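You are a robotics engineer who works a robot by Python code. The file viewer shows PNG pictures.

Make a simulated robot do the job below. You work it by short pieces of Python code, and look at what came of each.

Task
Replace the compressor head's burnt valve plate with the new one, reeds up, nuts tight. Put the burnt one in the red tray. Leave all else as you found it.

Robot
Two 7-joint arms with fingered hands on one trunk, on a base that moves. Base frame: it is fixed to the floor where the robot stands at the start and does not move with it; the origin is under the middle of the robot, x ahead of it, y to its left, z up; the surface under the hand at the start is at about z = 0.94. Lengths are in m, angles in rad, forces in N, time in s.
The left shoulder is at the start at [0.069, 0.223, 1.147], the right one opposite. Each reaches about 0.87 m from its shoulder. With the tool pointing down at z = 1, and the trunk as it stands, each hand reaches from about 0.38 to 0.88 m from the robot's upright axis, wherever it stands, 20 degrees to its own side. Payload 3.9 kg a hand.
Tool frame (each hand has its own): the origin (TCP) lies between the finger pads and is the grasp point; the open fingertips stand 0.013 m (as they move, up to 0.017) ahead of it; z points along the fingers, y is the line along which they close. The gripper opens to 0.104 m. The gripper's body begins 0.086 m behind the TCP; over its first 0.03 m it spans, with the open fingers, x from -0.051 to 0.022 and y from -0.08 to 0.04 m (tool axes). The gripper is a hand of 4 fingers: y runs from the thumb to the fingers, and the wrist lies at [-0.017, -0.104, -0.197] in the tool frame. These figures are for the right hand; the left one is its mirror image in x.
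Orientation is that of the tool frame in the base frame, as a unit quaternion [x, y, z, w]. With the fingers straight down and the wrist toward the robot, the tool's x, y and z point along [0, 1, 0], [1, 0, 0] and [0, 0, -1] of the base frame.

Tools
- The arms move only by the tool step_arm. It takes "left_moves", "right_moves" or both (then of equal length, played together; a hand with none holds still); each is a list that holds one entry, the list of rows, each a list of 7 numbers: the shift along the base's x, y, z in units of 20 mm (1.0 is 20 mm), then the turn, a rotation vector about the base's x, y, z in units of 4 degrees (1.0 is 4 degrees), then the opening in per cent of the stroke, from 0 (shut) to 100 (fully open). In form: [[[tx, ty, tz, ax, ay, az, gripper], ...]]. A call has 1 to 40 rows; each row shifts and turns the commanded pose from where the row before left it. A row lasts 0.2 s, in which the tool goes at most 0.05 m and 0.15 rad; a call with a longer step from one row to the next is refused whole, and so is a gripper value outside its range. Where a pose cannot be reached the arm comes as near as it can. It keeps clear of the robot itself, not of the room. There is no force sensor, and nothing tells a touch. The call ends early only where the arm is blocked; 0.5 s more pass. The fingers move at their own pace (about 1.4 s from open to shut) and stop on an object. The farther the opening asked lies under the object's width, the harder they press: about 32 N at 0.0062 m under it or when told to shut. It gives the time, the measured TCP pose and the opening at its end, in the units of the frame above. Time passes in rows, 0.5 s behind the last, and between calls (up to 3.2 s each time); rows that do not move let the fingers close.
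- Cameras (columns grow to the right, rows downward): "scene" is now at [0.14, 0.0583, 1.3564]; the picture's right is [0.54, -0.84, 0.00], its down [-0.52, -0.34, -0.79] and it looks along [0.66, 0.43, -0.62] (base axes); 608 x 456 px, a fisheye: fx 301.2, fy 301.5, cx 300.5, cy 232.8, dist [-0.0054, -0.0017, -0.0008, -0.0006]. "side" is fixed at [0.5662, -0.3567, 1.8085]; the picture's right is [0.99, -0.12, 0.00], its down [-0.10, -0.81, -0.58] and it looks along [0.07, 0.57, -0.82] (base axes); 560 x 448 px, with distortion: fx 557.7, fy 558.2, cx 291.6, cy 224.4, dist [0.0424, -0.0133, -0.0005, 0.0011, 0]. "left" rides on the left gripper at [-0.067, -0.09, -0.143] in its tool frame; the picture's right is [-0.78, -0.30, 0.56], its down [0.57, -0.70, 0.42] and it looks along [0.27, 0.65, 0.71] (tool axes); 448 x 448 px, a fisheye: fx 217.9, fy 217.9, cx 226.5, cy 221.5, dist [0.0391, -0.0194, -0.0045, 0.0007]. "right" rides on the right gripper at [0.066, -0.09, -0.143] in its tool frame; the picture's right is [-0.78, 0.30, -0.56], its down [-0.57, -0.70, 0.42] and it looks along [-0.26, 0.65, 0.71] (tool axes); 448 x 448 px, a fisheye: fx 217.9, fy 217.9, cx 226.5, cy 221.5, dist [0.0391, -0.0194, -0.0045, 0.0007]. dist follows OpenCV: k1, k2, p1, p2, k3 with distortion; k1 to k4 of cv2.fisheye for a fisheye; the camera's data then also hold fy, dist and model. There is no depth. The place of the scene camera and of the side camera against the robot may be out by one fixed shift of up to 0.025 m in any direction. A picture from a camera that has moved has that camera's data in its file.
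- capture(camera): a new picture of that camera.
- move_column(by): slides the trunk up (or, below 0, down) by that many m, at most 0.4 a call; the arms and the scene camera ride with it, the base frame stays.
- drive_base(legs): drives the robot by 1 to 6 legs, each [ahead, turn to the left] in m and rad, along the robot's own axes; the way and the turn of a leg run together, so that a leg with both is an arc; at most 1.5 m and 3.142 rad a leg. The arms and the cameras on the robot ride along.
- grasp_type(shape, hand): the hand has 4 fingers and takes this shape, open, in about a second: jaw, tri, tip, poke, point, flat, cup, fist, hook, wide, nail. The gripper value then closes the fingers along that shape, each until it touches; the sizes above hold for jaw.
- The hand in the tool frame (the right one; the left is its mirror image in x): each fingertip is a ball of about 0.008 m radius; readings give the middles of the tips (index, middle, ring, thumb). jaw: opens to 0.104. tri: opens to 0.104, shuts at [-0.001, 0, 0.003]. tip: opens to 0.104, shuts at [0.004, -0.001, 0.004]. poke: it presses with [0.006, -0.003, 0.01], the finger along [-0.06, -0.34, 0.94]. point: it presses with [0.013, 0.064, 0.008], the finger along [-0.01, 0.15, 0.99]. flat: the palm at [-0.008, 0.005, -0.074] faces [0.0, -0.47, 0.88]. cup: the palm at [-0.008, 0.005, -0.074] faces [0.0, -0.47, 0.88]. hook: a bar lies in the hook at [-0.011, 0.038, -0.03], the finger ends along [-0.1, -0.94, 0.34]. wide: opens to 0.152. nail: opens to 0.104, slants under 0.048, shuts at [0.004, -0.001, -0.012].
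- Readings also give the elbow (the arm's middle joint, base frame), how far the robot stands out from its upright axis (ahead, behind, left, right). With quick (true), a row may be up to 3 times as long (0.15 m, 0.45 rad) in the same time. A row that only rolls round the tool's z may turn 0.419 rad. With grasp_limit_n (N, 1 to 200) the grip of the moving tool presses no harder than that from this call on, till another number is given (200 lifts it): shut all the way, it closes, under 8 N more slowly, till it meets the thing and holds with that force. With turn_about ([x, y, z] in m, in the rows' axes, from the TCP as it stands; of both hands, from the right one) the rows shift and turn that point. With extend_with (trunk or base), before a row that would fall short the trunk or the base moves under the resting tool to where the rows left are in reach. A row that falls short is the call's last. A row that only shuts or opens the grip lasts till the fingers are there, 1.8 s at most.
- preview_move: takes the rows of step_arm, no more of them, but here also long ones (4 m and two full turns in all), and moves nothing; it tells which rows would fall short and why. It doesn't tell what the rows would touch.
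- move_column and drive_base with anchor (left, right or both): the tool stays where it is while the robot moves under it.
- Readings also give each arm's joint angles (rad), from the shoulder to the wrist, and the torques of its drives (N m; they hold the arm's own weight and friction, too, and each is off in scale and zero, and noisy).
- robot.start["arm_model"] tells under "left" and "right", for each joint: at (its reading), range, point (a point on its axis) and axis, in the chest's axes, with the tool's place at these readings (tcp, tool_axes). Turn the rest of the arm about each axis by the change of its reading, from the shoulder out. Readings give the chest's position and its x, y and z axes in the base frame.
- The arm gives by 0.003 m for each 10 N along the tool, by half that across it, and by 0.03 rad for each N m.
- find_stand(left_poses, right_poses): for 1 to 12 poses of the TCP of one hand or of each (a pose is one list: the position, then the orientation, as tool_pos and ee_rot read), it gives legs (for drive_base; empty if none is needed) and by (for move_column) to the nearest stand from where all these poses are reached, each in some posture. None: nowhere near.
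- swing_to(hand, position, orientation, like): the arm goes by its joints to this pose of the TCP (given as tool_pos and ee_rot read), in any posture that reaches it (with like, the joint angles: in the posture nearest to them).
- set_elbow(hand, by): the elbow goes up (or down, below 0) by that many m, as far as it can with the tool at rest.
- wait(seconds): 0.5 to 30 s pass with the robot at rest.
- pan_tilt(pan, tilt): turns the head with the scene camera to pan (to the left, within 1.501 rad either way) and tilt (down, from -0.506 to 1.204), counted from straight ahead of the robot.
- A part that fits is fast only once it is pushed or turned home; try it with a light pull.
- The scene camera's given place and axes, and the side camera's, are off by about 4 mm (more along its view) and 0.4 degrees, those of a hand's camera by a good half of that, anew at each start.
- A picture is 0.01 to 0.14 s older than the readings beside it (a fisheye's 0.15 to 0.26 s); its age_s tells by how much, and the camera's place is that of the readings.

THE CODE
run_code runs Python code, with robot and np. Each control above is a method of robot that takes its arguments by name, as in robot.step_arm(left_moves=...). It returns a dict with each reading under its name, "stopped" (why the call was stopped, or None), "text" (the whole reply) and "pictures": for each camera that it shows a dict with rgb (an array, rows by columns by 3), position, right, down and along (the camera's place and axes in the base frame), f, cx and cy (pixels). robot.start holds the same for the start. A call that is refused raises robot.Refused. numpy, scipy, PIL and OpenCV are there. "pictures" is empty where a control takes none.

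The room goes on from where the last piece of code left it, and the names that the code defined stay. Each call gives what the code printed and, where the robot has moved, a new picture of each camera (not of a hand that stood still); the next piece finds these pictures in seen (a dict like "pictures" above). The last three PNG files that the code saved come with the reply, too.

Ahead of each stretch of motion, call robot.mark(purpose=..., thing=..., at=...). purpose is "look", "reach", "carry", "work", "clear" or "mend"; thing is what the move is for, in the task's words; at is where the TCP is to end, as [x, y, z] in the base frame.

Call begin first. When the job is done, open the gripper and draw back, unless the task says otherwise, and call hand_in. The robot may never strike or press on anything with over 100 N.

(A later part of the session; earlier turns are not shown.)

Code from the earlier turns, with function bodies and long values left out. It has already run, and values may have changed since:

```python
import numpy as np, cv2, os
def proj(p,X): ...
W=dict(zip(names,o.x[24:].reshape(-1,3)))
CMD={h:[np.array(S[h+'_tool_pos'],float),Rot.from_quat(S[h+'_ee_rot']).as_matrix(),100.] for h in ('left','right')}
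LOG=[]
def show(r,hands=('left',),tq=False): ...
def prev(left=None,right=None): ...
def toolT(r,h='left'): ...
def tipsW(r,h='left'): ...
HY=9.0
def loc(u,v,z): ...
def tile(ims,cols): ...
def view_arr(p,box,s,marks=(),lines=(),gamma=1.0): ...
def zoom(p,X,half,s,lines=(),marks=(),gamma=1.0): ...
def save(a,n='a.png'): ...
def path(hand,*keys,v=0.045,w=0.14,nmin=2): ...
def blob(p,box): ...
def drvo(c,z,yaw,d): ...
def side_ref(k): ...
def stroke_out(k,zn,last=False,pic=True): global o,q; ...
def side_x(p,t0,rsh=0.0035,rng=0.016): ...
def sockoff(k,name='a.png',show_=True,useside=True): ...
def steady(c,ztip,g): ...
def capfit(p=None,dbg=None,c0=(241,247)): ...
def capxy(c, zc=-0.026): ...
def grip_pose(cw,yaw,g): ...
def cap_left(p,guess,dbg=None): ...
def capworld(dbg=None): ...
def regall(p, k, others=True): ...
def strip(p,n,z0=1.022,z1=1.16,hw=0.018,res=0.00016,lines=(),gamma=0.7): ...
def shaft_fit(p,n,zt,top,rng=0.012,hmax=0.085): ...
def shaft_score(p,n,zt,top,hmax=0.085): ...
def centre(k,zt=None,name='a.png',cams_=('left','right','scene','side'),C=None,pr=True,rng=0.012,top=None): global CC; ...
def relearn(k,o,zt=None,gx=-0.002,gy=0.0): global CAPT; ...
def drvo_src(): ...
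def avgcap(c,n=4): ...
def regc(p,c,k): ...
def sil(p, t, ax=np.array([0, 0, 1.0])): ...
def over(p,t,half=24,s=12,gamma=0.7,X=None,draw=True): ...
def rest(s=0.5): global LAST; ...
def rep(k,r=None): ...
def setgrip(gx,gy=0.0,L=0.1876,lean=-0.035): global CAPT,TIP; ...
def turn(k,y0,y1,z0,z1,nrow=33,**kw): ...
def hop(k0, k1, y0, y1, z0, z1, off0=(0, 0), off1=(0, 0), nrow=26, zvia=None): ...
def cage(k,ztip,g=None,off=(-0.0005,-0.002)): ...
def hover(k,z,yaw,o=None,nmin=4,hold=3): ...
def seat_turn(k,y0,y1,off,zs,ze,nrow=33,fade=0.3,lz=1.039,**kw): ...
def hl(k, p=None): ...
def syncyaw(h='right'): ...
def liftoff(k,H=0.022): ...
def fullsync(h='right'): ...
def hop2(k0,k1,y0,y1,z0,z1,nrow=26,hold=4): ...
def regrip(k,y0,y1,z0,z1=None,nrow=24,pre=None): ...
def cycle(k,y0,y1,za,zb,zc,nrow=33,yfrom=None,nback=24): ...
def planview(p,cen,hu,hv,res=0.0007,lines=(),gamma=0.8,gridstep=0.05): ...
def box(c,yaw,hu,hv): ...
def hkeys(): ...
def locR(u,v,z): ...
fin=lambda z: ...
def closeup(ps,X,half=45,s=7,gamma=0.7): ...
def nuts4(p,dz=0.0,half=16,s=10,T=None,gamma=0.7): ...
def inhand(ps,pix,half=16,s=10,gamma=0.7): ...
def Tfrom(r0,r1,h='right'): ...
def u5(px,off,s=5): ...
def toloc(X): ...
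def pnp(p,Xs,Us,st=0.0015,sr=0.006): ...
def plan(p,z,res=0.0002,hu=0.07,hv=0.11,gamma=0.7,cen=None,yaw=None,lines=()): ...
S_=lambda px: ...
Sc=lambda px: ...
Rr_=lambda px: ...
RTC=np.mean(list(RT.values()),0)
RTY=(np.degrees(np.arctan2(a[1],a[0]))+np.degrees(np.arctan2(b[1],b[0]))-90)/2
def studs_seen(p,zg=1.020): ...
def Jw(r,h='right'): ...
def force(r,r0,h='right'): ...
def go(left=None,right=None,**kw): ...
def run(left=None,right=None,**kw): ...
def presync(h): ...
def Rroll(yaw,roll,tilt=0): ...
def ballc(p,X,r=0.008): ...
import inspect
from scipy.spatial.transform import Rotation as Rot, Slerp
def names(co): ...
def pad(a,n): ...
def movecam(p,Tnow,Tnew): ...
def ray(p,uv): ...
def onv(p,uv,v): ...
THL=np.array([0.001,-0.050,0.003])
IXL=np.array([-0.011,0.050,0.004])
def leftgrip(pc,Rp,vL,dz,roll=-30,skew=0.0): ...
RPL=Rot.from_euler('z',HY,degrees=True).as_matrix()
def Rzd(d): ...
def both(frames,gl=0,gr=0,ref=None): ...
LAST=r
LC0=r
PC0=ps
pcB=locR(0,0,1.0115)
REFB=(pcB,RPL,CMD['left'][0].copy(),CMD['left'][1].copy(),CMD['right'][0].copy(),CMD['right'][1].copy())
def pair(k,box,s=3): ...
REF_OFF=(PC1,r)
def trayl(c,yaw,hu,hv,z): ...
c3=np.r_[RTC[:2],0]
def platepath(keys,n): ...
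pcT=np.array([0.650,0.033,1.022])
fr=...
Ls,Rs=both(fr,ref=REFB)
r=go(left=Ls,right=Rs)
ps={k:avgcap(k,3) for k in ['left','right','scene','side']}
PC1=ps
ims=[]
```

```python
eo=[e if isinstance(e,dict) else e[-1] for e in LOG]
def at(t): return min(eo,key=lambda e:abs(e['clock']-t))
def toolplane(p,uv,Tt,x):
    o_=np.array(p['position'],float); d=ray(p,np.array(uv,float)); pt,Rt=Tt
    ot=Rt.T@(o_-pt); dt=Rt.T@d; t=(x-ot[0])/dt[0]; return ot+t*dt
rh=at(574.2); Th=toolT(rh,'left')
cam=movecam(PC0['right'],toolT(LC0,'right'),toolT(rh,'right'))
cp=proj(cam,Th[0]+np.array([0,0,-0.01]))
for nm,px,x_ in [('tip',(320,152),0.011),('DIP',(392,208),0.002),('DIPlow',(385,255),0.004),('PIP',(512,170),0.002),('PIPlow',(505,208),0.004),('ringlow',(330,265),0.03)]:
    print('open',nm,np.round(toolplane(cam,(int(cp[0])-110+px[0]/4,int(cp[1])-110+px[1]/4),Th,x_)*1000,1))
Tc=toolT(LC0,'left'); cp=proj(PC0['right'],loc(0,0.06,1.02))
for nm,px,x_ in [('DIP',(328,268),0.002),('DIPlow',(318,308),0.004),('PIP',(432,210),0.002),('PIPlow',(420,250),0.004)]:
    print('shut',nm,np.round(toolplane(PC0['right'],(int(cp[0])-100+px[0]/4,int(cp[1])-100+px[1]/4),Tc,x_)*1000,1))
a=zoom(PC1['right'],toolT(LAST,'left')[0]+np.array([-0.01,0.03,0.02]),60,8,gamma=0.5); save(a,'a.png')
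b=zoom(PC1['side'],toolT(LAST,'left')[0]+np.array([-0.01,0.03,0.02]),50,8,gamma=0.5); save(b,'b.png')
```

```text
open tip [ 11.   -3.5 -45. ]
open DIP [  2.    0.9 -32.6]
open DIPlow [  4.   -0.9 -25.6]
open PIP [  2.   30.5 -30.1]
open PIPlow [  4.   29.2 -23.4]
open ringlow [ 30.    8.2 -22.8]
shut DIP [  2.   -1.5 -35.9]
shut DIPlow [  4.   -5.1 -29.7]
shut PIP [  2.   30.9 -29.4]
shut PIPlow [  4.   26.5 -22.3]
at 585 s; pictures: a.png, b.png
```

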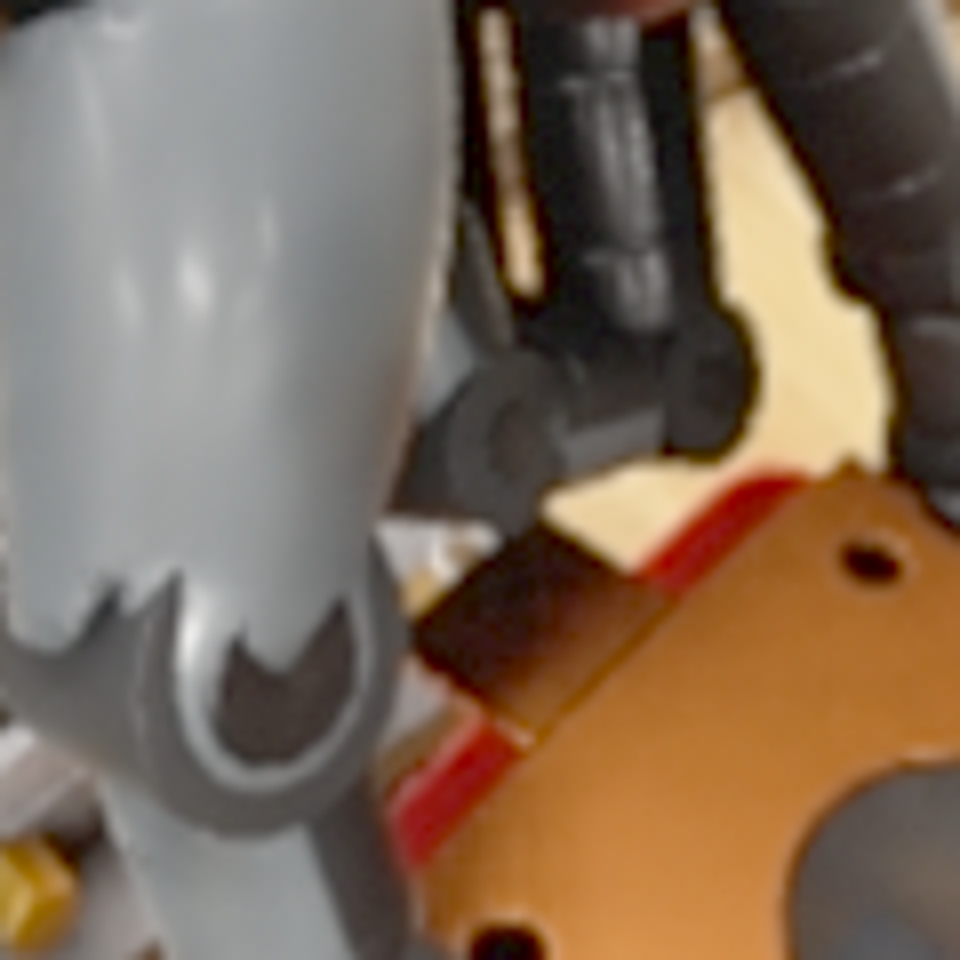

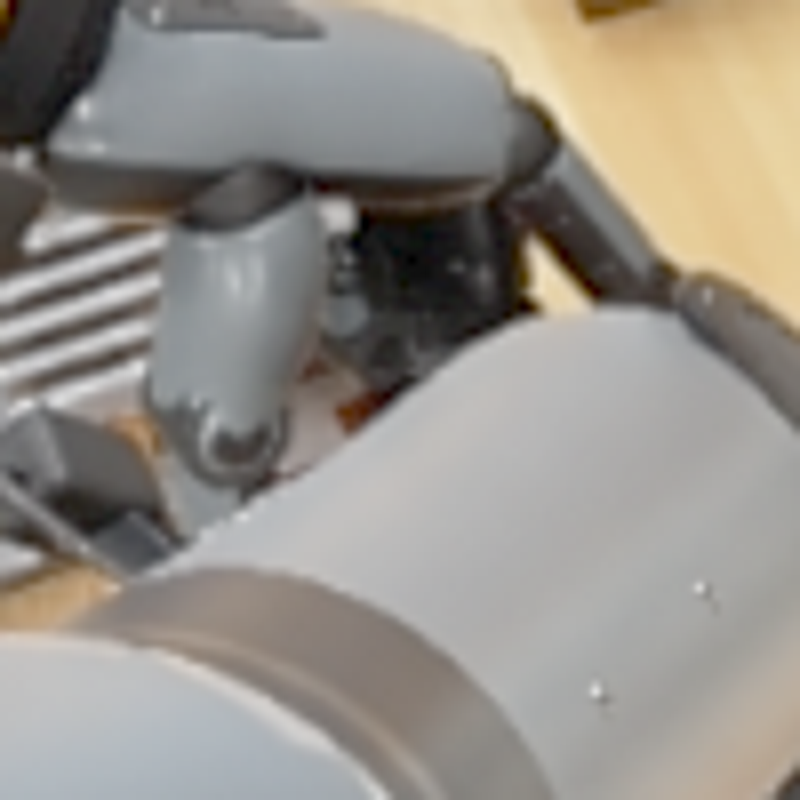

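```python
ims=[]
for PP,k in [(PC1,'left'),(PC1,'right')]:
    z=1.030
    ims.append(np.array(plan(PP[k],z,res=0.0003,hu=0.075,hv=0.11,cen=c3,yaw=RTY,lines=[trayl(pcT,24,0.042,0.074,z),trayl(pcT,24,0.012,0.093,z)])))
save(np.vstack(ims),'a.png')
print(RTC,RTY, Rzd(24).T@(pcT-c3))
```

```text
[0.6507 0.0316 0.9757] 24.082107529316502 [-0.0001  0.0015  1.022 ]
at 585 s; pictures: a.png
```

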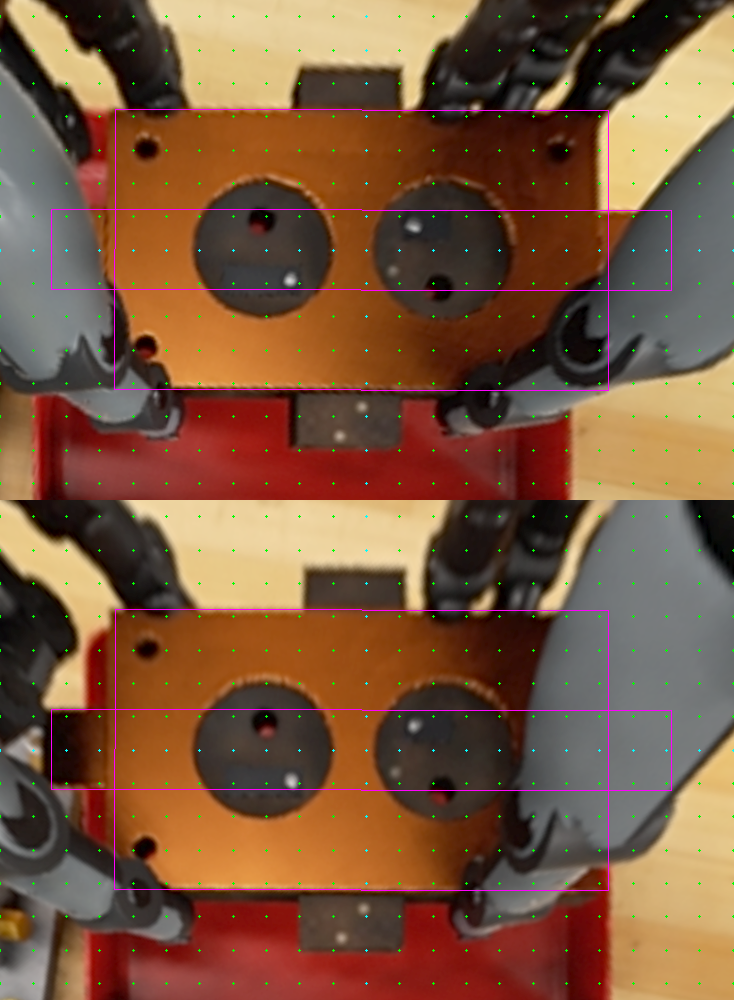

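```python
eU=Rzd(24)[:,0]; eV=Rzd(24)[:,1]
pcD=np.r_[RTC[:2],0.9605]+eV*(-0.0045)
fr=platepath([(pcT,24.,0.),(np.r_[pcD[:2],0.995],24.,3.5),(pcD,24.,6.)],10)
Ls,Rs=both(fr,ref=REFB)
print(prev(left=Ls,right=Rs))
r=go(left=Ls,right=Rs)
show(r,('left','right'),tq=True)
print(np.round(tipsW(r,'right'),4)); print(np.round(tipsW(r,'left'),4))
ps={k:avgcap(k,3) for k in ['left','right','scene','side']}
PC1=ps
save(pair('right',(40,130,280,370)),'a.png'); save(pair('left',(180,150,420,390)),'b.png'); save(zoom(ps['scene'],pcD,70,6,gamma=0.6),'c.png')
```

```text
every row is in reach
left fingertips at the last pose, as now bent (base frame): [[0.671, 0.097, 0.967], [0.61, 0.114, 1.018], [0.598, 0.13, 1.018], [0.585, 0.062, 0.967]]
right fingertips at the last pose, as now bent (base frame): [[0.701, 0.022, 0.957], [0.71, 0.002, 0.954], [0.719, -0.019, 0.953], [0.626, -0.024, 0.956]]
left pos [0.6262 0.0866 0.9694] err mm [-0.5 -0.7 -0.2] yaw 28.5 rot err [ 0.11  0.26 -0.11] w 0.0811 t 587.9 stop None
   q [0.38, -0.012, -1.36, 1.426, -0.311, -1.25, 1.895] tq [7.46, -6.15, 3.99, 8.53, -1.79, 0.01, -0.23] tips [[-0.0116, 0.0447, 0.0045], [0.0114, -0.0014, -0.0566], [0.0305, -0.0046, -0.0648], [-0.0004, -0.0468, 0.0038]]
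right pos [ 0.6681 -0.0067  0.9596] err mm [-0.5 -1.  -0. ] yaw 24.1 rot err [0.12 0.   0.12] w 0.0777 t 587.9 stop None
   q [0.801, 1.578, -1.604, 1.946, -2.889, 0.216, -1.559] tq [10.9, 10.23, 6.09, -0.93, 0.19, 0.05, 0.03] tips [[0.0113, 0.0421, 0.0051], [-0.0109, 0.0421, 0.004], [-0.0331, 0.0414, 0.0006], [0.0004, -0.046, 0.0044]]
[[ 0.7016  0.0215  0.9568]
 [ 0.7106  0.0014  0.9536]
 [ 0.7191 -0.0193  0.9527]
 [ 0.6256 -0.0244  0.9553]]
[[0.6714 0.097  0.9676]
 [0.6117 0.1146 1.0178]
 [0.5991 0.1314 1.0185]
 [0.5858 0.0627 0.968 ]]
at 588 s; pictures: scene, right, left, side, a.png, b.png, c.png
```

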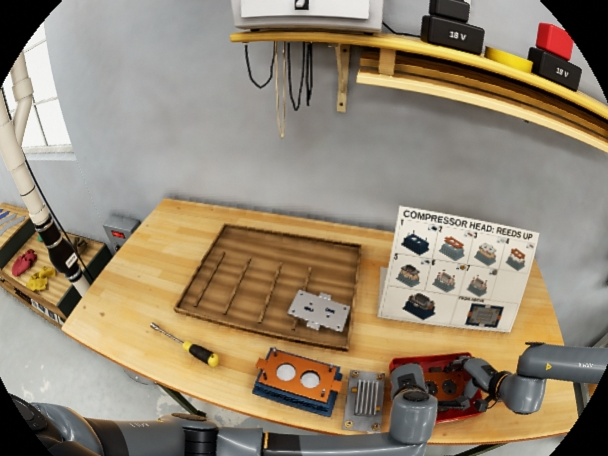

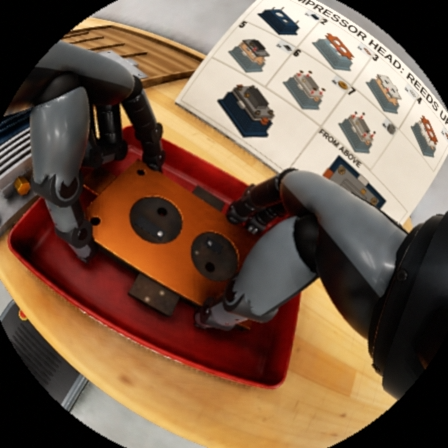

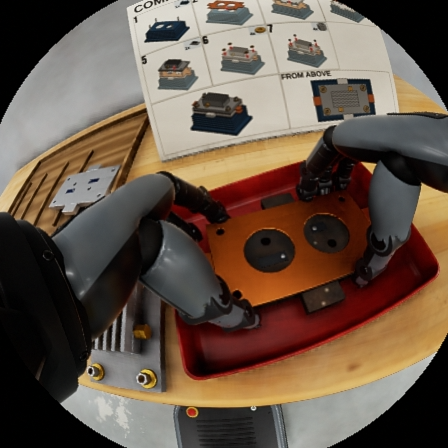

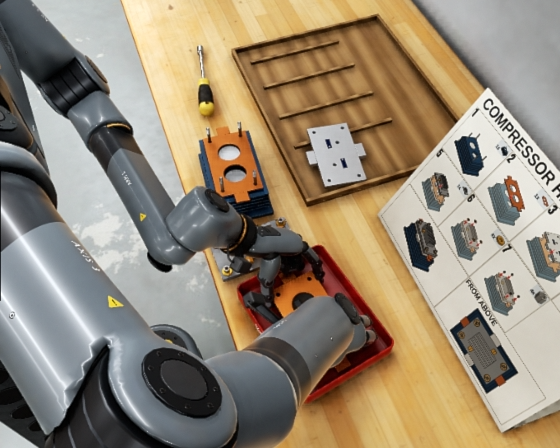

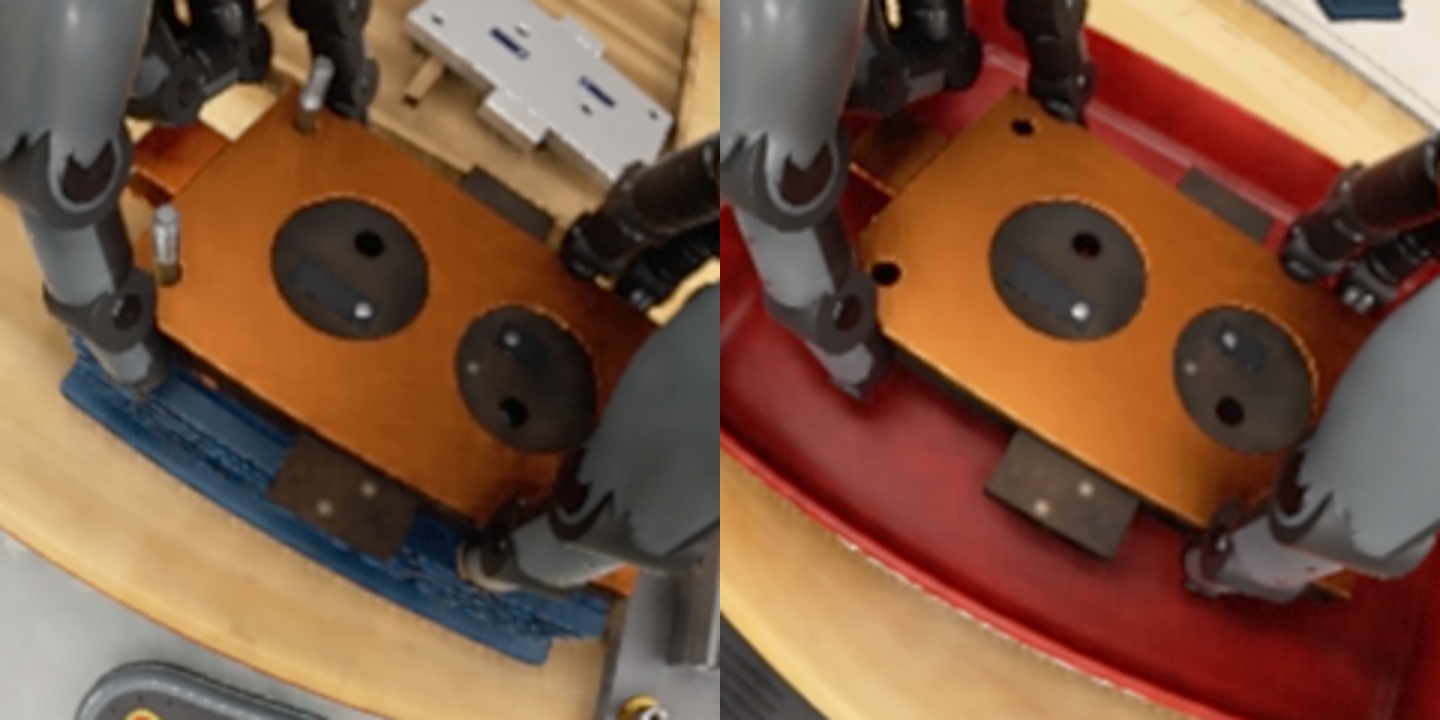

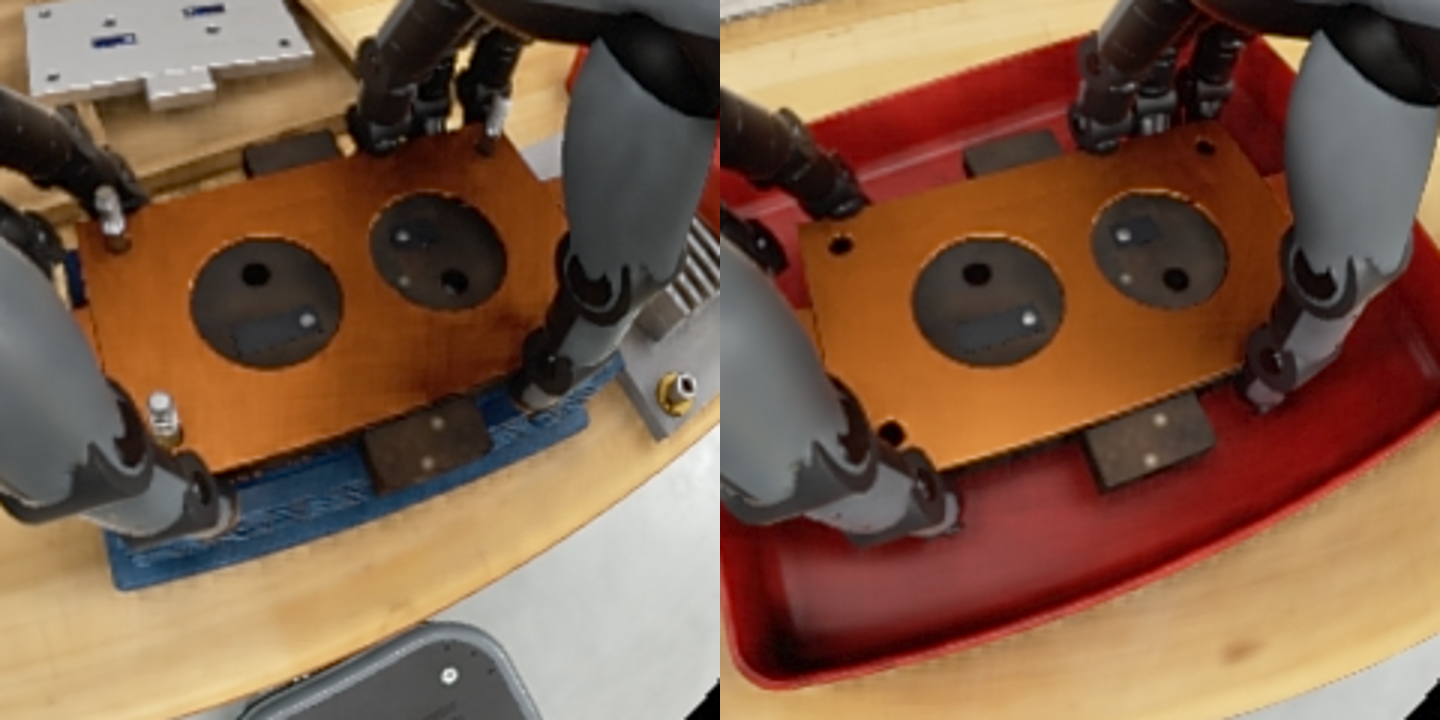

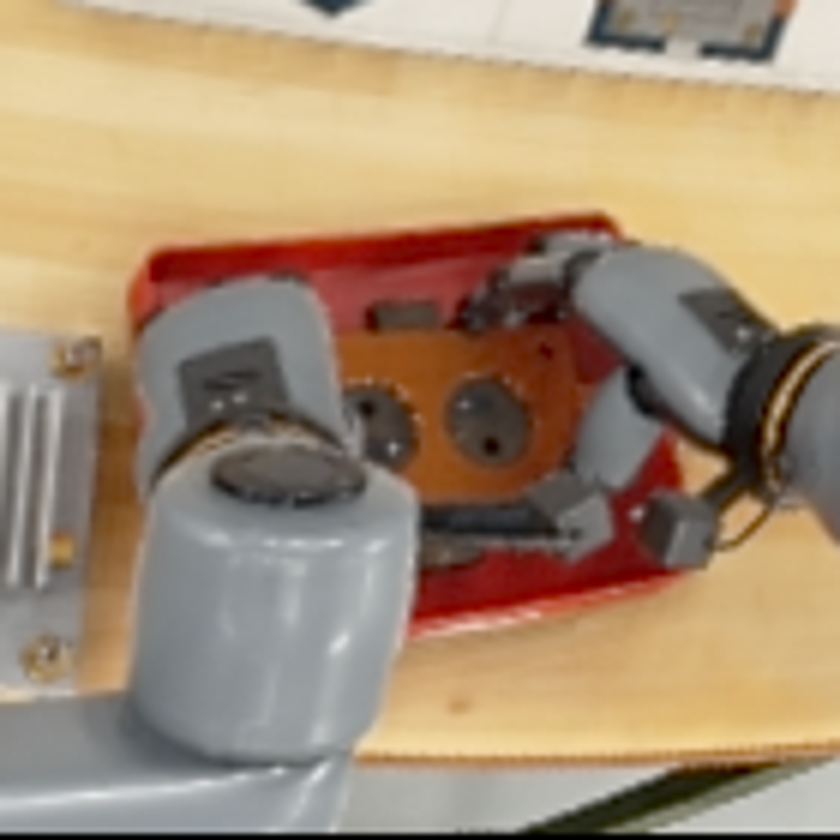

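```python
def rotab(ax,deg): return Rot.from_rotvec(np.array(ax)*np.radians(deg)).as_matrix()
pl0,Rl0,_=CMD['left']; pr0,Rr0,_=CMD['right']
midL=pl0+Rl0@((THL+IXL)/2)
Rs=[[pr0,Rr0,g] for g in [47,52,57,62,66]]
Rs+=path('right',[pr0+np.array([0,0,0.03]),Rr0,66],[pr0+np.array([0,0,0.062])-0.008*eV,rotab(eU,-4)@Rr0,66],v=0.016,w=0.05)
n0=len(Rs)
Ls=[[pl0,Rl0,0]]*(n0-1)
for s in [0.12,0.3,0.5,0.7,0.88,1.0]:
    M=rotab(eU,14*min(1,s*1.25)); m2=midL+np.array([0,0,-0.0145*s])+0.0007*s*eV
    Ls.append([m2+M@(pl0-midL),M@Rl0,0])
Rs=pad(Rs,len(Ls))
print(n0,len(Ls),prev(left=Ls,right=Rs))
r=go(left=Ls,right=Rs)
show(r,('left','right'),tq=True)
print(np.round(tipsW(r,'left'),4))
```

```text
10 15 every row is in reach
left fingertips at the last pose, as now bent (base frame): [[0.67, 0.098, 0.952], [0.616, 0.102, 1.011], [0.603, 0.118, 1.015], [0.585, 0.063, 0.953]]
right fingertips at the last pose, as now bent (base frame): [[0.705, 0.014, 1.018], [0.714, -0.006, 1.017], [0.723, -0.026, 1.017], [0.629, -0.032, 1.018]]
left pos [0.6268 0.0866 0.9559] err mm [ 0.2 -0.8 -0.6] yaw 28.7 rot err [ 0.02 -0.04 -0.31] w 0.0813 t 592.4 stop None
   q [0.583, -0.112, -1.477, 1.279, -0.093, -1.447, 1.892] tq [8.69, -5.94, 5.1, 6.84, -1.59, -0.14, -0.16] tips [[-0.0116, 0.0447, 0.0045], [0.0114, -0.0014, -0.0566], [0.0305, -0.0046, -0.0648], [-0.0015, -0.046, 0.0045]]
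right pos [ 0.6714 -0.0139  1.0227] err mm [-0.5 -0.9  1.1] yaw 24.0 rot err [ 0.28  0.07 -0.05] w 0.1012 t 592.4 stop None
   q [0.901, 1.754, -1.613, 2.061, -2.487, 0.248, -1.958] tq [8.91, 8.48, 6.04, -0.34, 0.29, -0.53, 0.06] tips [[0.0119, 0.0544, 0.0045], [-0.0108, 0.0582, 0.0043], [-0.0354, 0.0585, 0.0009], [0.0002, -0.0575, 0.002]]
[[0.6718 0.0974 0.9522]
 [0.6173 0.1032 1.0104]
 [0.6049 0.1193 1.0159]
 [0.5874 0.0626 0.9525]]
at 592 s; pictures: scene, right, left, side
```

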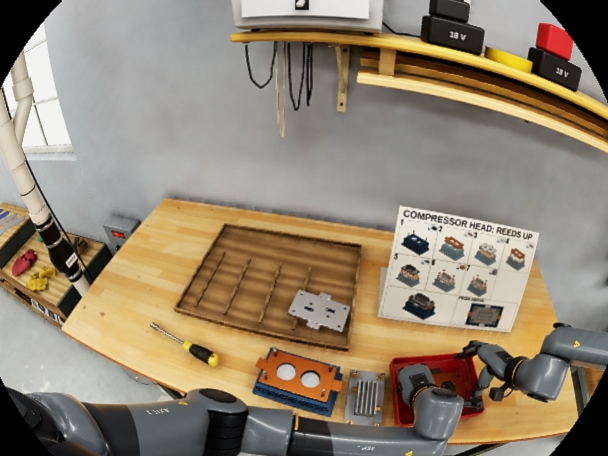

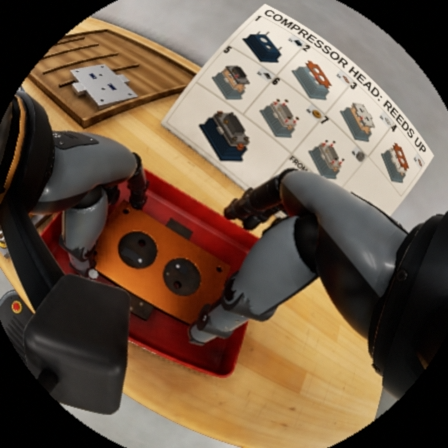

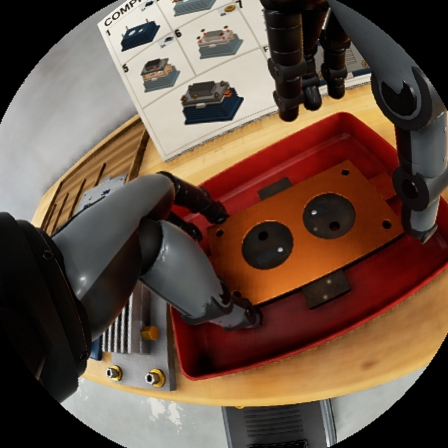

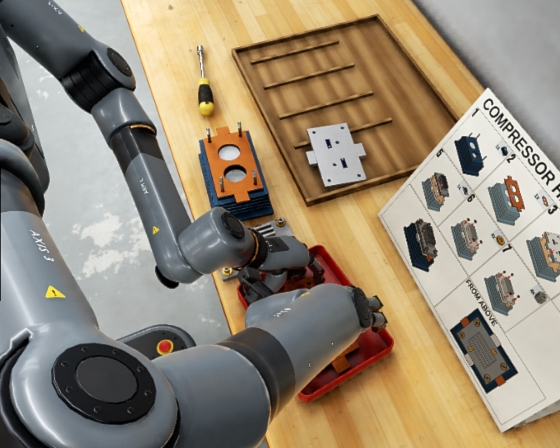

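```python
HOLE=np.array([[-0.03,0.0622,0],[0.03,0.0622,0],[0.03,-0.0622,0],[-0.03,-0.0622,0]])  # NL FL FR NR
def kabsch(A,B):
    a0,b0=A.mean(0),B.mean(0); U_,S2,Vt=np.linalg.svd((B-b0).T@(A-a0)); D=np.diag([1,1,np.linalg.det(U_@Vt)]); M=U_@D@Vt; return b0-M@a0,M
cN,RNP=kabsch(HOLE,np.array([W['hNL'],W['hFL'],W['hFR'],W['hNR']]))
cN=cN+np.array([0,-0.002,-0.0005])
print(cN,Rot.from_matrix(RNP).as_euler('ZXY',degrees=True))
def rightgrip(pc_,Rp,vR,dz,roll=5):
    R=Rp@Rroll(0,roll); mid=np.array([0,-0.001,0.0042])
    return pc_+Rp@np.array([0,vR,dz])-R@mid,R
def newgrips(cN,RNP):
    return leftgrip(cN,RNP,0.057,-0.0037,-28,-2), rightgrip(cN,RNP,-0.039,-0.0047,5)
(gLp,gLR),(gRp,gRR)=newgrips(cN,RNP)
print(gLp,gRp)
pl0,Rl0,_=CMD['left']; pr0,Rr0,_=CMD['right']
# formation over the red tray, then carried as one to the new plate
pcF=np.r_[RTC[:2],1.065]+0.012*eV; RF=Rzd(22)
(fLp,fLR),(fRp,fRR)=newgrips(pcF,RF)
fLp=fLp+0.01*eV
Ls=[[pl0,Rl0,g] for g in [74,82,92,100]]; Rs=[[pr0,Rr0,66]]*4
for s in [0.3,0.65,1.0]:
    Ls.append([pl0+np.array([0,0,0.036*s]),Rl0,100]); Rs.append([pr0+np.array([0,0,0.036*s]),Rr0,66])
pl1=Ls[-1][0]; pr1=Rs[-1][0]
slL=Slerp([0,1],Rot.from_matrix([Rl0,fLR])); slR=Slerp([0,1],Rot.from_matrix([Rr0,fRR]))
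for s in [0.2,0.42,0.64,0.84,1.0]:
    Ls.append([pl1+(fLp-pl1)*np.array([s,s,s**1.3]),slL(min(1,s*1.2)).as_matrix(),100]); Rs.append([pr1+(fRp-pr1)*s,slR(s).as_matrix(),66])
def camd(L_,R_): return np.round((L_[0]+L_[1]@np.array([-0.067,-0.09,-0.143]))-(R_[0]+R_[1]@np.array([0.066,-0.09,-0.143])),3)
for L_,R_ in zip(Ls,Rs): print(camd(L_,R_),np.round(np.linalg.norm(camd(L_,R_)),3))
refF=(pcF,RF,fLp,fLR,fRp,fRR)
pcH=cN+np.array([0,0,0.045])
fr=platepath([(pcF,22.,0.),(np.array([0.675,0.20,1.075]),14.,1.5),(np.array([0.735,0.345,1.045]),7.5,3.2),(pcH,5.9,3.7)],12)
L2_,R2_=both(fr,100,66,ref=refF)
print(prev(left=Ls+L2_,right=Rs+R2_))
for L_,R_ in zip(L2_,R2_): print(np.round(L_[0],3),np.round(R_[0],3))
```

```text
[0.7492 0.3816 0.9615] [5.9177 3.6977 0.662 ]
[0.7422 0.4443 0.9626] [0.7542 0.3427 0.9584]
[ 0.003  0.01  -0.063] 0.064
[ 0.003  0.01  -0.063] 0.064
[ 0.003  0.01  -0.063] 0.064
[ 0.003  0.01  -0.063] 0.064
[ 0.003  0.01  -0.063] 0.064
[ 0.003  0.01  -0.063] 0.064
[ 0.003  0.01  -0.063] 0.064
[-0.002  0.021 -0.051] 0.055
[-0.008  0.034 -0.035] 0.049
[-0.013  0.047 -0.018] 0.052
[-0.018  0.059 -0.002] 0.062
[-0.018  0.058  0.011] 0.062
every row is in reach
left fingertips at the last pose, as now bent (base frame): [[0.786, 0.449, 1.006], [0.734, 0.486, 1.055], [0.727, 0.505, 1.054], [0.695, 0.442, 1.006]]
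right fingertips at the last pose, as now bent (base frame): [[0.806, 0.36, 1.002], [0.812, 0.338, 0.998], [0.815, 0.314, 0.998], [0.696, 0.336, 1.002]]
[0.619 0.117 1.063] [0.662 0.013 1.066]
[0.622 0.139 1.067] [0.663 0.034 1.069]
[0.63  0.174 1.07 ] [0.668 0.068 1.072]
[0.64  0.216 1.073] [0.674 0.109 1.073]
[0.652 0.257 1.074] [0.682 0.148 1.074]
[0.666 0.297 1.073] [0.693 0.188 1.072]
[0.685 0.338 1.068] [0.708 0.228 1.067]
[0.704 0.376 1.06 ] [0.724 0.266 1.057]
[0.722 0.412 1.048] [0.739 0.301 1.045]
[0.733 0.437 1.031] [0.748 0.325 1.027]
[0.739 0.45  1.014] [0.753 0.338 1.009]
[0.741 0.454 1.008] [0.754 0.343 1.003]
at 592 s; pictures: scene, side
```

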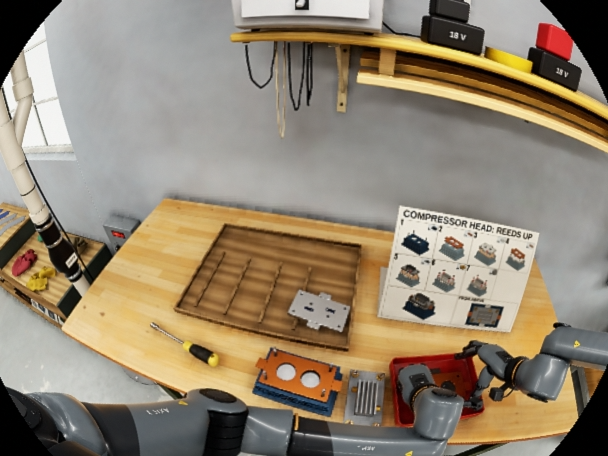

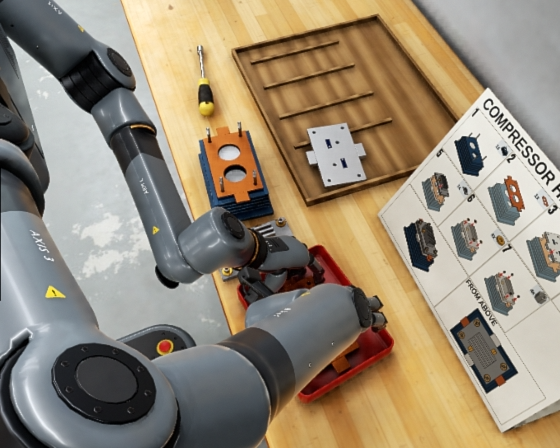

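```python
Ls=[[pl0,Rl0,g] for g in [74,82,92,100]]; Rs=[[pr0,Rr0,66]]*4
for s in [0.3,0.65,1.0]:
    Ls.append([pl0+np.array([0,0,0.036*s]),Rl0,100]); Rs.append([pr0+np.array([0,0,0.036*s]),Rr0,66])
robot.mark(purpose='clear',thing='burnt valve plate',at=[float(x_) for x_ in Ls[-1][0]])
r=go(left=Ls,right=Rs)
show(r,('left','right'))
PT0={k:avgcap(k,3) for k in ['left','right']}; PT0r=r
Ls=[];Rs=[]
for s in [0.2,0.42,0.64,0.84,1.0]:
    Ls.append([pl1+(fLp-pl1)*np.array([s,s,s**1.7]),slL(min(1,s*1.35)).as_matrix(),100]); Rs.append([pr1+(fRp-pr1)*s,slR(s).as_matrix(),66])
print([np.round(np.linalg.norm(camd(L_,R_)),3) for L_,R_ in zip(Ls,Rs)])
robot.mark(purpose='reach',thing='new valve plate',at=[float(x_) for x_ in gRp])
r=go(left=Ls+L2_,right=Rs+R2_)
show(r,('left','right'))
r=robot.grasp_type(shape='tri',hand='right'); LAST=r; LOG.append(r); CMD['right'][2]=100
print(r['right_width'],r['right_fingertips'])
```

```text
left pos [0.6254 0.0865 0.9916] err mm [-1.2 -0.9 -0.9] yaw 28.8 rot err [-0.08  0.03 -0.15] w 0.1021 t 595.3 stop None
right pos [ 0.6728 -0.0144  1.0581] err mm [ 0.9 -1.4  0.5] yaw 23.9 rot err [ 0.22 -0.03 -0.05] w 0.1012 t 595.3 stop None
[np.float64(0.06), np.float64(0.057), np.float64(0.06), np.float64(0.062), np.float64(0.062)]
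left pos [0.7407 0.4532 1.0073] err mm [-0.2 -1.  -1. ] yaw 10.3 rot err [-0.14  0.2  -0.06] w 0.1021 t 599.2 stop None
right pos [0.7528 0.3425 1.004 ] err mm [-1.4 -0.2  0.5] yaw 5.9 rot err [-0.01  0.12 -0.04] w 0.1012 t 599.2 stop None
0.1017 [[0.012, 0.0592, 0.0027], [-0.0115, 0.06, 0.0048], [-0.0296, -0.0074, -0.0514], [-0.0006, -0.0602, 0.0007]]
at 600 s; pictures: scene, right, left, side
```

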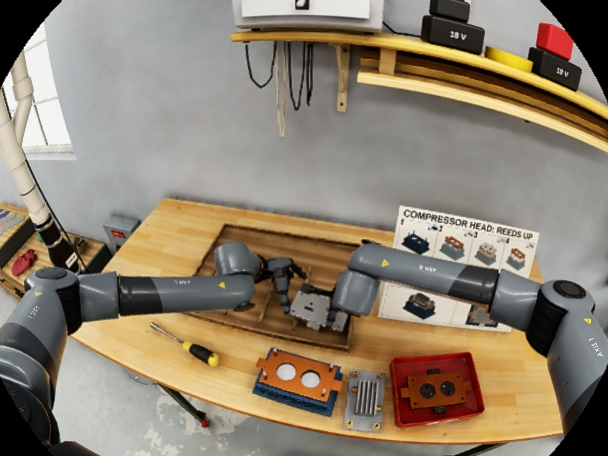

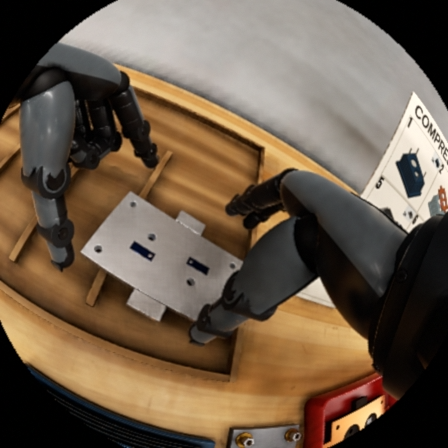

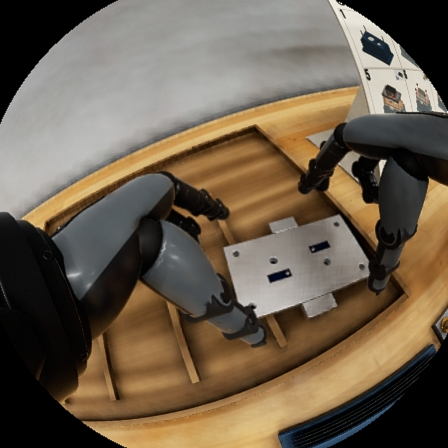

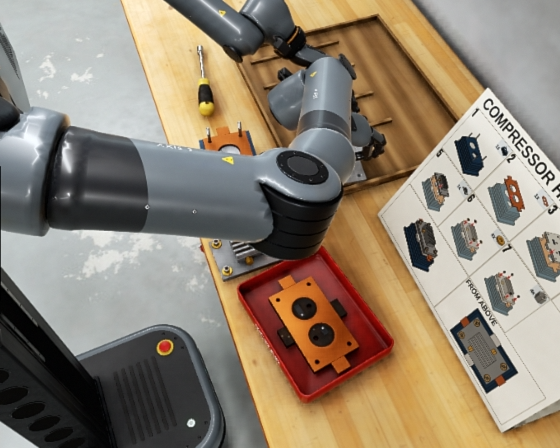

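```python
PN={k:avgcap(k,6) for k in ['left','right']}; PNr=LAST
HW=cN+HOLE@RNP.T
a=view_arr(PN['left'],(215,200,385,330),6,marks=list(HW),gamma=0.8)
b=view_arr(PN['right'],(70,180,250,335),6,marks=list(HW),gamma=0.8)
save(a,'a.png'); save(b,'b.png')
print(proj(PN['left'],HW),proj(PN['right'],HW))
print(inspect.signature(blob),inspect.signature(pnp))
```

```text
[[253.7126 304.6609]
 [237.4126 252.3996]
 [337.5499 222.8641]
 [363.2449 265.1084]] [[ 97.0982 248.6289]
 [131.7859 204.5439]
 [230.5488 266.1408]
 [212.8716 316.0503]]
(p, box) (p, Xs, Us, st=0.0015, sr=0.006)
at 600 s; pictures: a.png, b.png
```

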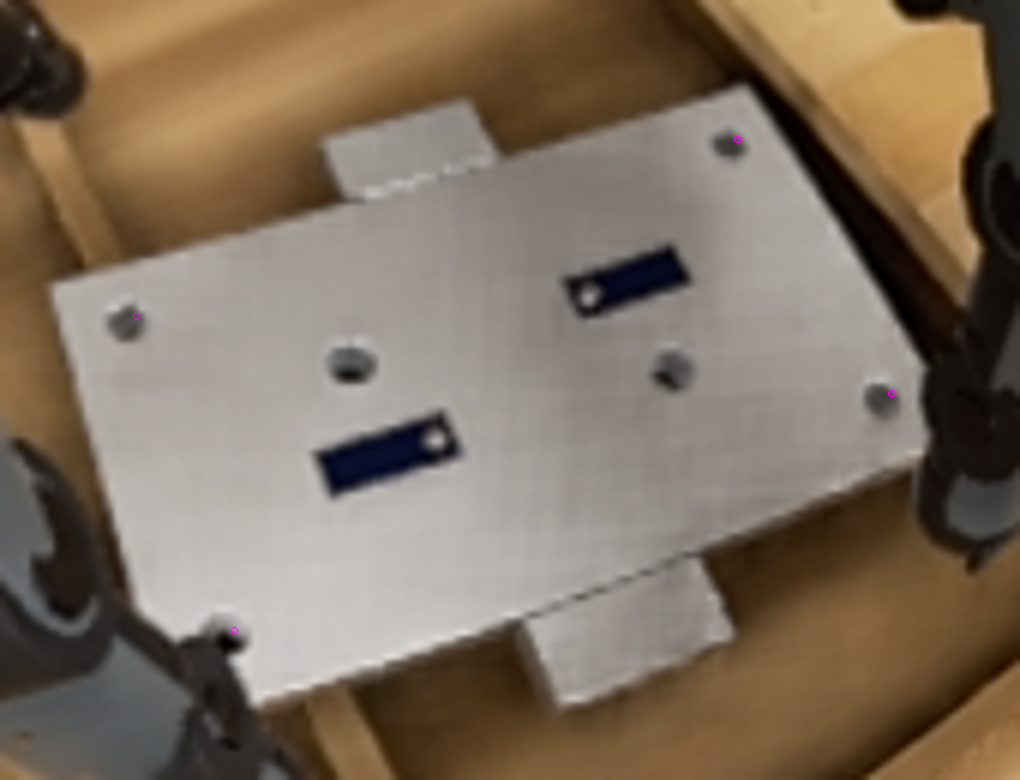

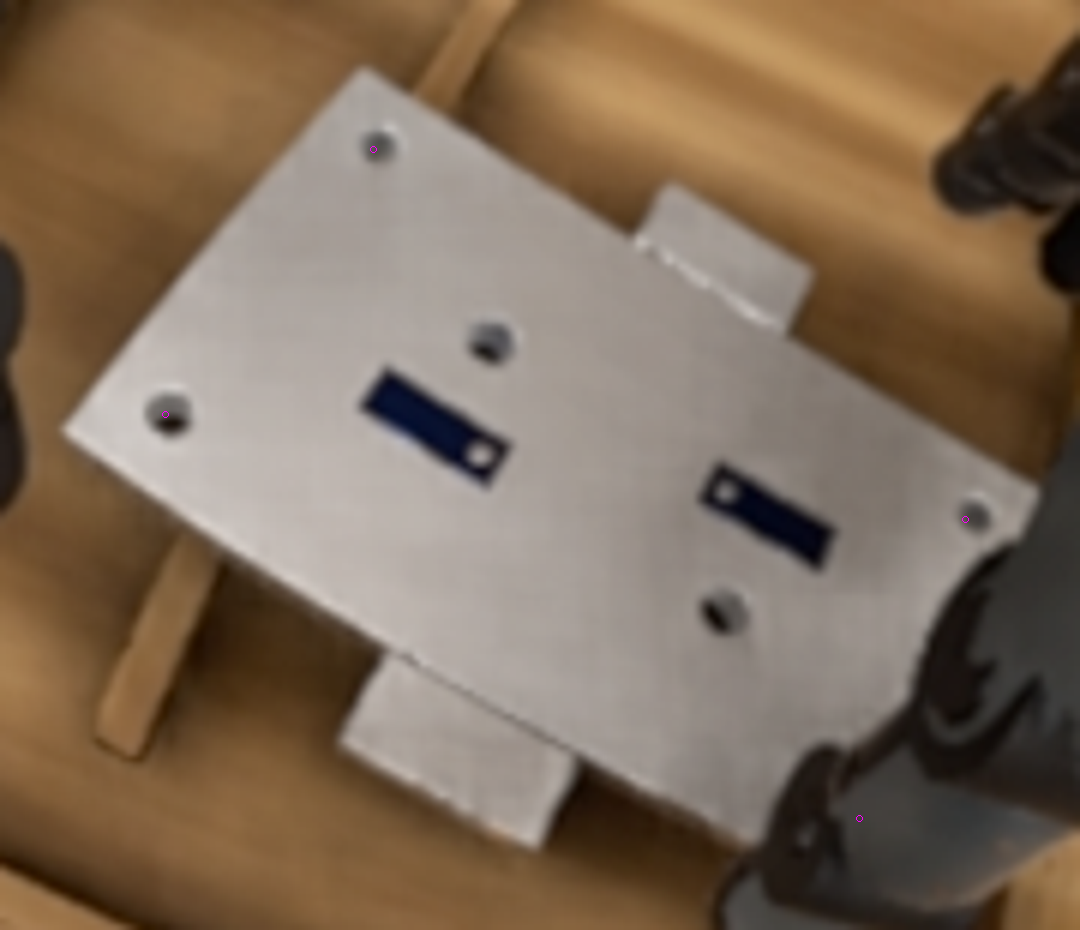

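```python
from scipy.optimize import least_squares
def zp(org,s,pts_): return np.array(org)+(np.array(pts_,float))/s-0.5
CORN=np.array([[-0.042,0.074,0],[0.042,0.074,0],[0.042,-0.074,0],[-0.042,-0.074,0]])
def fitplate(obs,c0,R0_,rotw=100):
    def rs(x_):
        Rr_2=Rot.from_rotvec(x_[3:]).as_matrix()@R0_
        out=[(proj(p,c0+x_[:3]+M@Rr_2.T)-U_).ravel() for p,M,U_ in obs]
        return np.r_[np.concatenate(out),x_[3:]*rotw*0.3]
    s_=least_squares(rs,np.zeros(6),x_scale=[1e-3]*3+[1e-2]*3)
    return c0+s_.x[:3],Rot.from_rotvec(s_.x[3:]).as_matrix()@R0_,np.round(s_.fun[:-3],2)
oL=(PN['left'],np.vstack([HOLE,CORN[[0,1,2]]]),zp((215,200),6,[(226,635),(126,322),(729,144),(882,400),(258,706),(50,287),(745,86)]))
oR=(PN['right'],np.vstack([HOLE[:3],CORN[[0,1,2]]]),zp((70,180),6,[(169,414),(378,146),(973,516),(62,429),(364,66),(1040,490)]))
for nm,ob in [('L',[oL]),('R',[oR]),('both',[oL,oR])]:
    c_,R_,e_=fitplate(ob,cN,RNP)
    print(nm,np.round(c_,4),np.round(Rot.from_matrix(R_).as_euler('ZXY',degrees=True),2),e_)
# same fit on the burnt plate's gasket when it sat on the studs, for the cameras' bias
aa=view_arr(PC0['left'],(190,180,380,320),5,gamma=0.8); bb=view_arr(PC0['right'],(70,145,280,320),5,gamma=0.8)
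save(aa,'a.png'); save(bb,'b.png')
```

```text
L [0.7508 0.3799 0.9579] [ 8.1   6.48 -0.16] [ 5.18 -0.55  3.08 -0.24 -0.81 -0.1  -0.19 -2.03 -8.13  3.13  2.16 -0.56 -1.19  0.1 ]
R [0.7499 0.3811 0.9626] [6.11 3.69 0.35] [ 0.2  -0.33 -0.01 -0.07 -0.03 -0.24  0.08  0.16 -0.4   0.06  0.14  0.45]
both [0.75   0.3803 0.9615] [7.59 6.47 0.85] [ 4.35 -1.29  2.53 -1.42  0.11 -0.76  1.17 -2.52 -9.29  2.55  1.56 -1.79 -0.24 -0.5   0.85  1.16 -0.4   0.18 -1.56 -0.15  0.5   1.92 -1.14 -0.05 -2.01  0.48]
at 600 s; pictures: a.png, b.png
```

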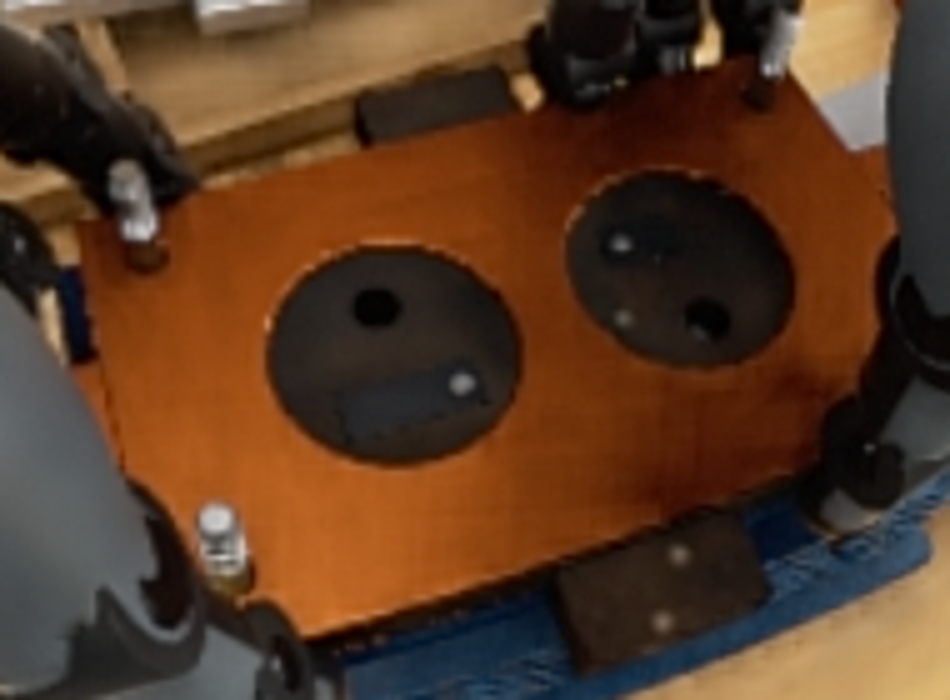

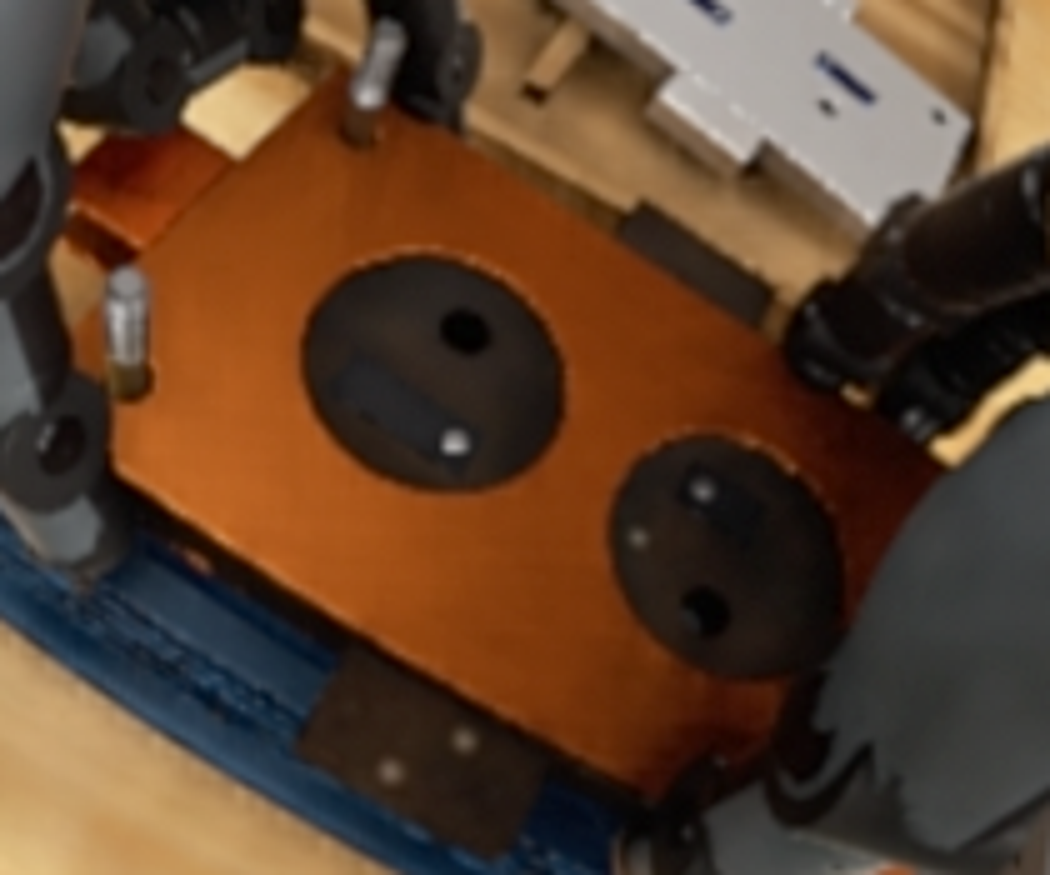

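```python
oL=(PN['left'],np.vstack([HOLE,CORN[[1,2]]]),zp((215,200),6,[(226,635),(126,322),(729,144),(882,400),(50,287),(745,86)]))
FITN={}
for nm,ob in [('L',[oL]),('R',[oR]),('both',[oL,oR])]:
    c_,R_,e_=fitplate(ob,cN,RNP); FITN[nm]=(c_,R_)
    print(nm,np.round(c_,4),np.round(Rot.from_matrix(R_).as_euler('ZXY',degrees=True),2),e_)
OPN=np.array([[0,0.027,0],[0,-0.027,0]])
gL=(PC0['left'],np.vstack([HOLE[:3],CORN[[1]],OPN]),zp((190,180),5,[(230,575),(148,258),(759,95),(80,222),(395,354),(680,268)]))
gR=(PC0['right'],np.vstack([HOLE[:2],CORN[[1]],OPN]),zp((70,145),5,[(129,381),(362,130),(342,68),(435,372),(727,556)]))
for nm,ob in [('L',[gL]),('R',[gR]),('both',[gL,gR])]:
    c_,R_,e_=fitplate(ob,locR(0,0,1.0195),RPL)
    print('gasket',nm,np.round(c_,4),np.round(Rot.from_matrix(R_).as_euler('ZXY',degrees=True),2),e_)
```

```text
L [0.7491 0.3835 0.9604] [6.06 3.72 0.54] [-0.19  0.16  0.32  0.16 -0.08  0.14 -0.03 -0.26 -0.12 -0.24  0.1   0.03]
R [0.7499 0.3811 0.9626] [6.11 3.69 0.35] [ 0.2  -0.33 -0.01 -0.07 -0.03 -0.24  0.08  0.16 -0.4   0.06  0.14  0.45]
both [0.7503 0.3828 0.9593] [ 5.64  2.93 -0.85] [ 0.03 -0.77  0.99 -0.75  0.48 -0.77 -0.21 -0.56  0.67 -1.22  0.82 -1.03 -0.46 -0.23 -0.82  0.49 -1.74 -0.25 -0.13  0.2  -1.02  0.73 -1.32  0.47]
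gasket L [0.5444 0.3413 1.0189] [ 8.29 -0.78 -1.19] [ 0.12  0.18  0.58  0.23  0.16  0.76 -0.72  0.25 -0.27 -0.8   0.1  -0.49]
gasket R [0.5435 0.3409 1.0197] [ 8.41  0.31 -0.36] [ 0.05 -0.1  -0.81  1.19  0.41 -0.77  0.22 -0.38  0.1   0.08]
gasket both [0.544  0.3412 1.0193] [ 8.29 -0.45 -1.15] [ 0.14  0.35  0.54  0.12  0.36  1.03 -0.83  0.07 -0.11 -0.72  0.36 -0.29  0.28  0.09 -0.78  1.25  0.49 -0.65  0.06 -0.64 -0.04 -0.58]
at 600 s; pictures: none, as the robot has not moved
```

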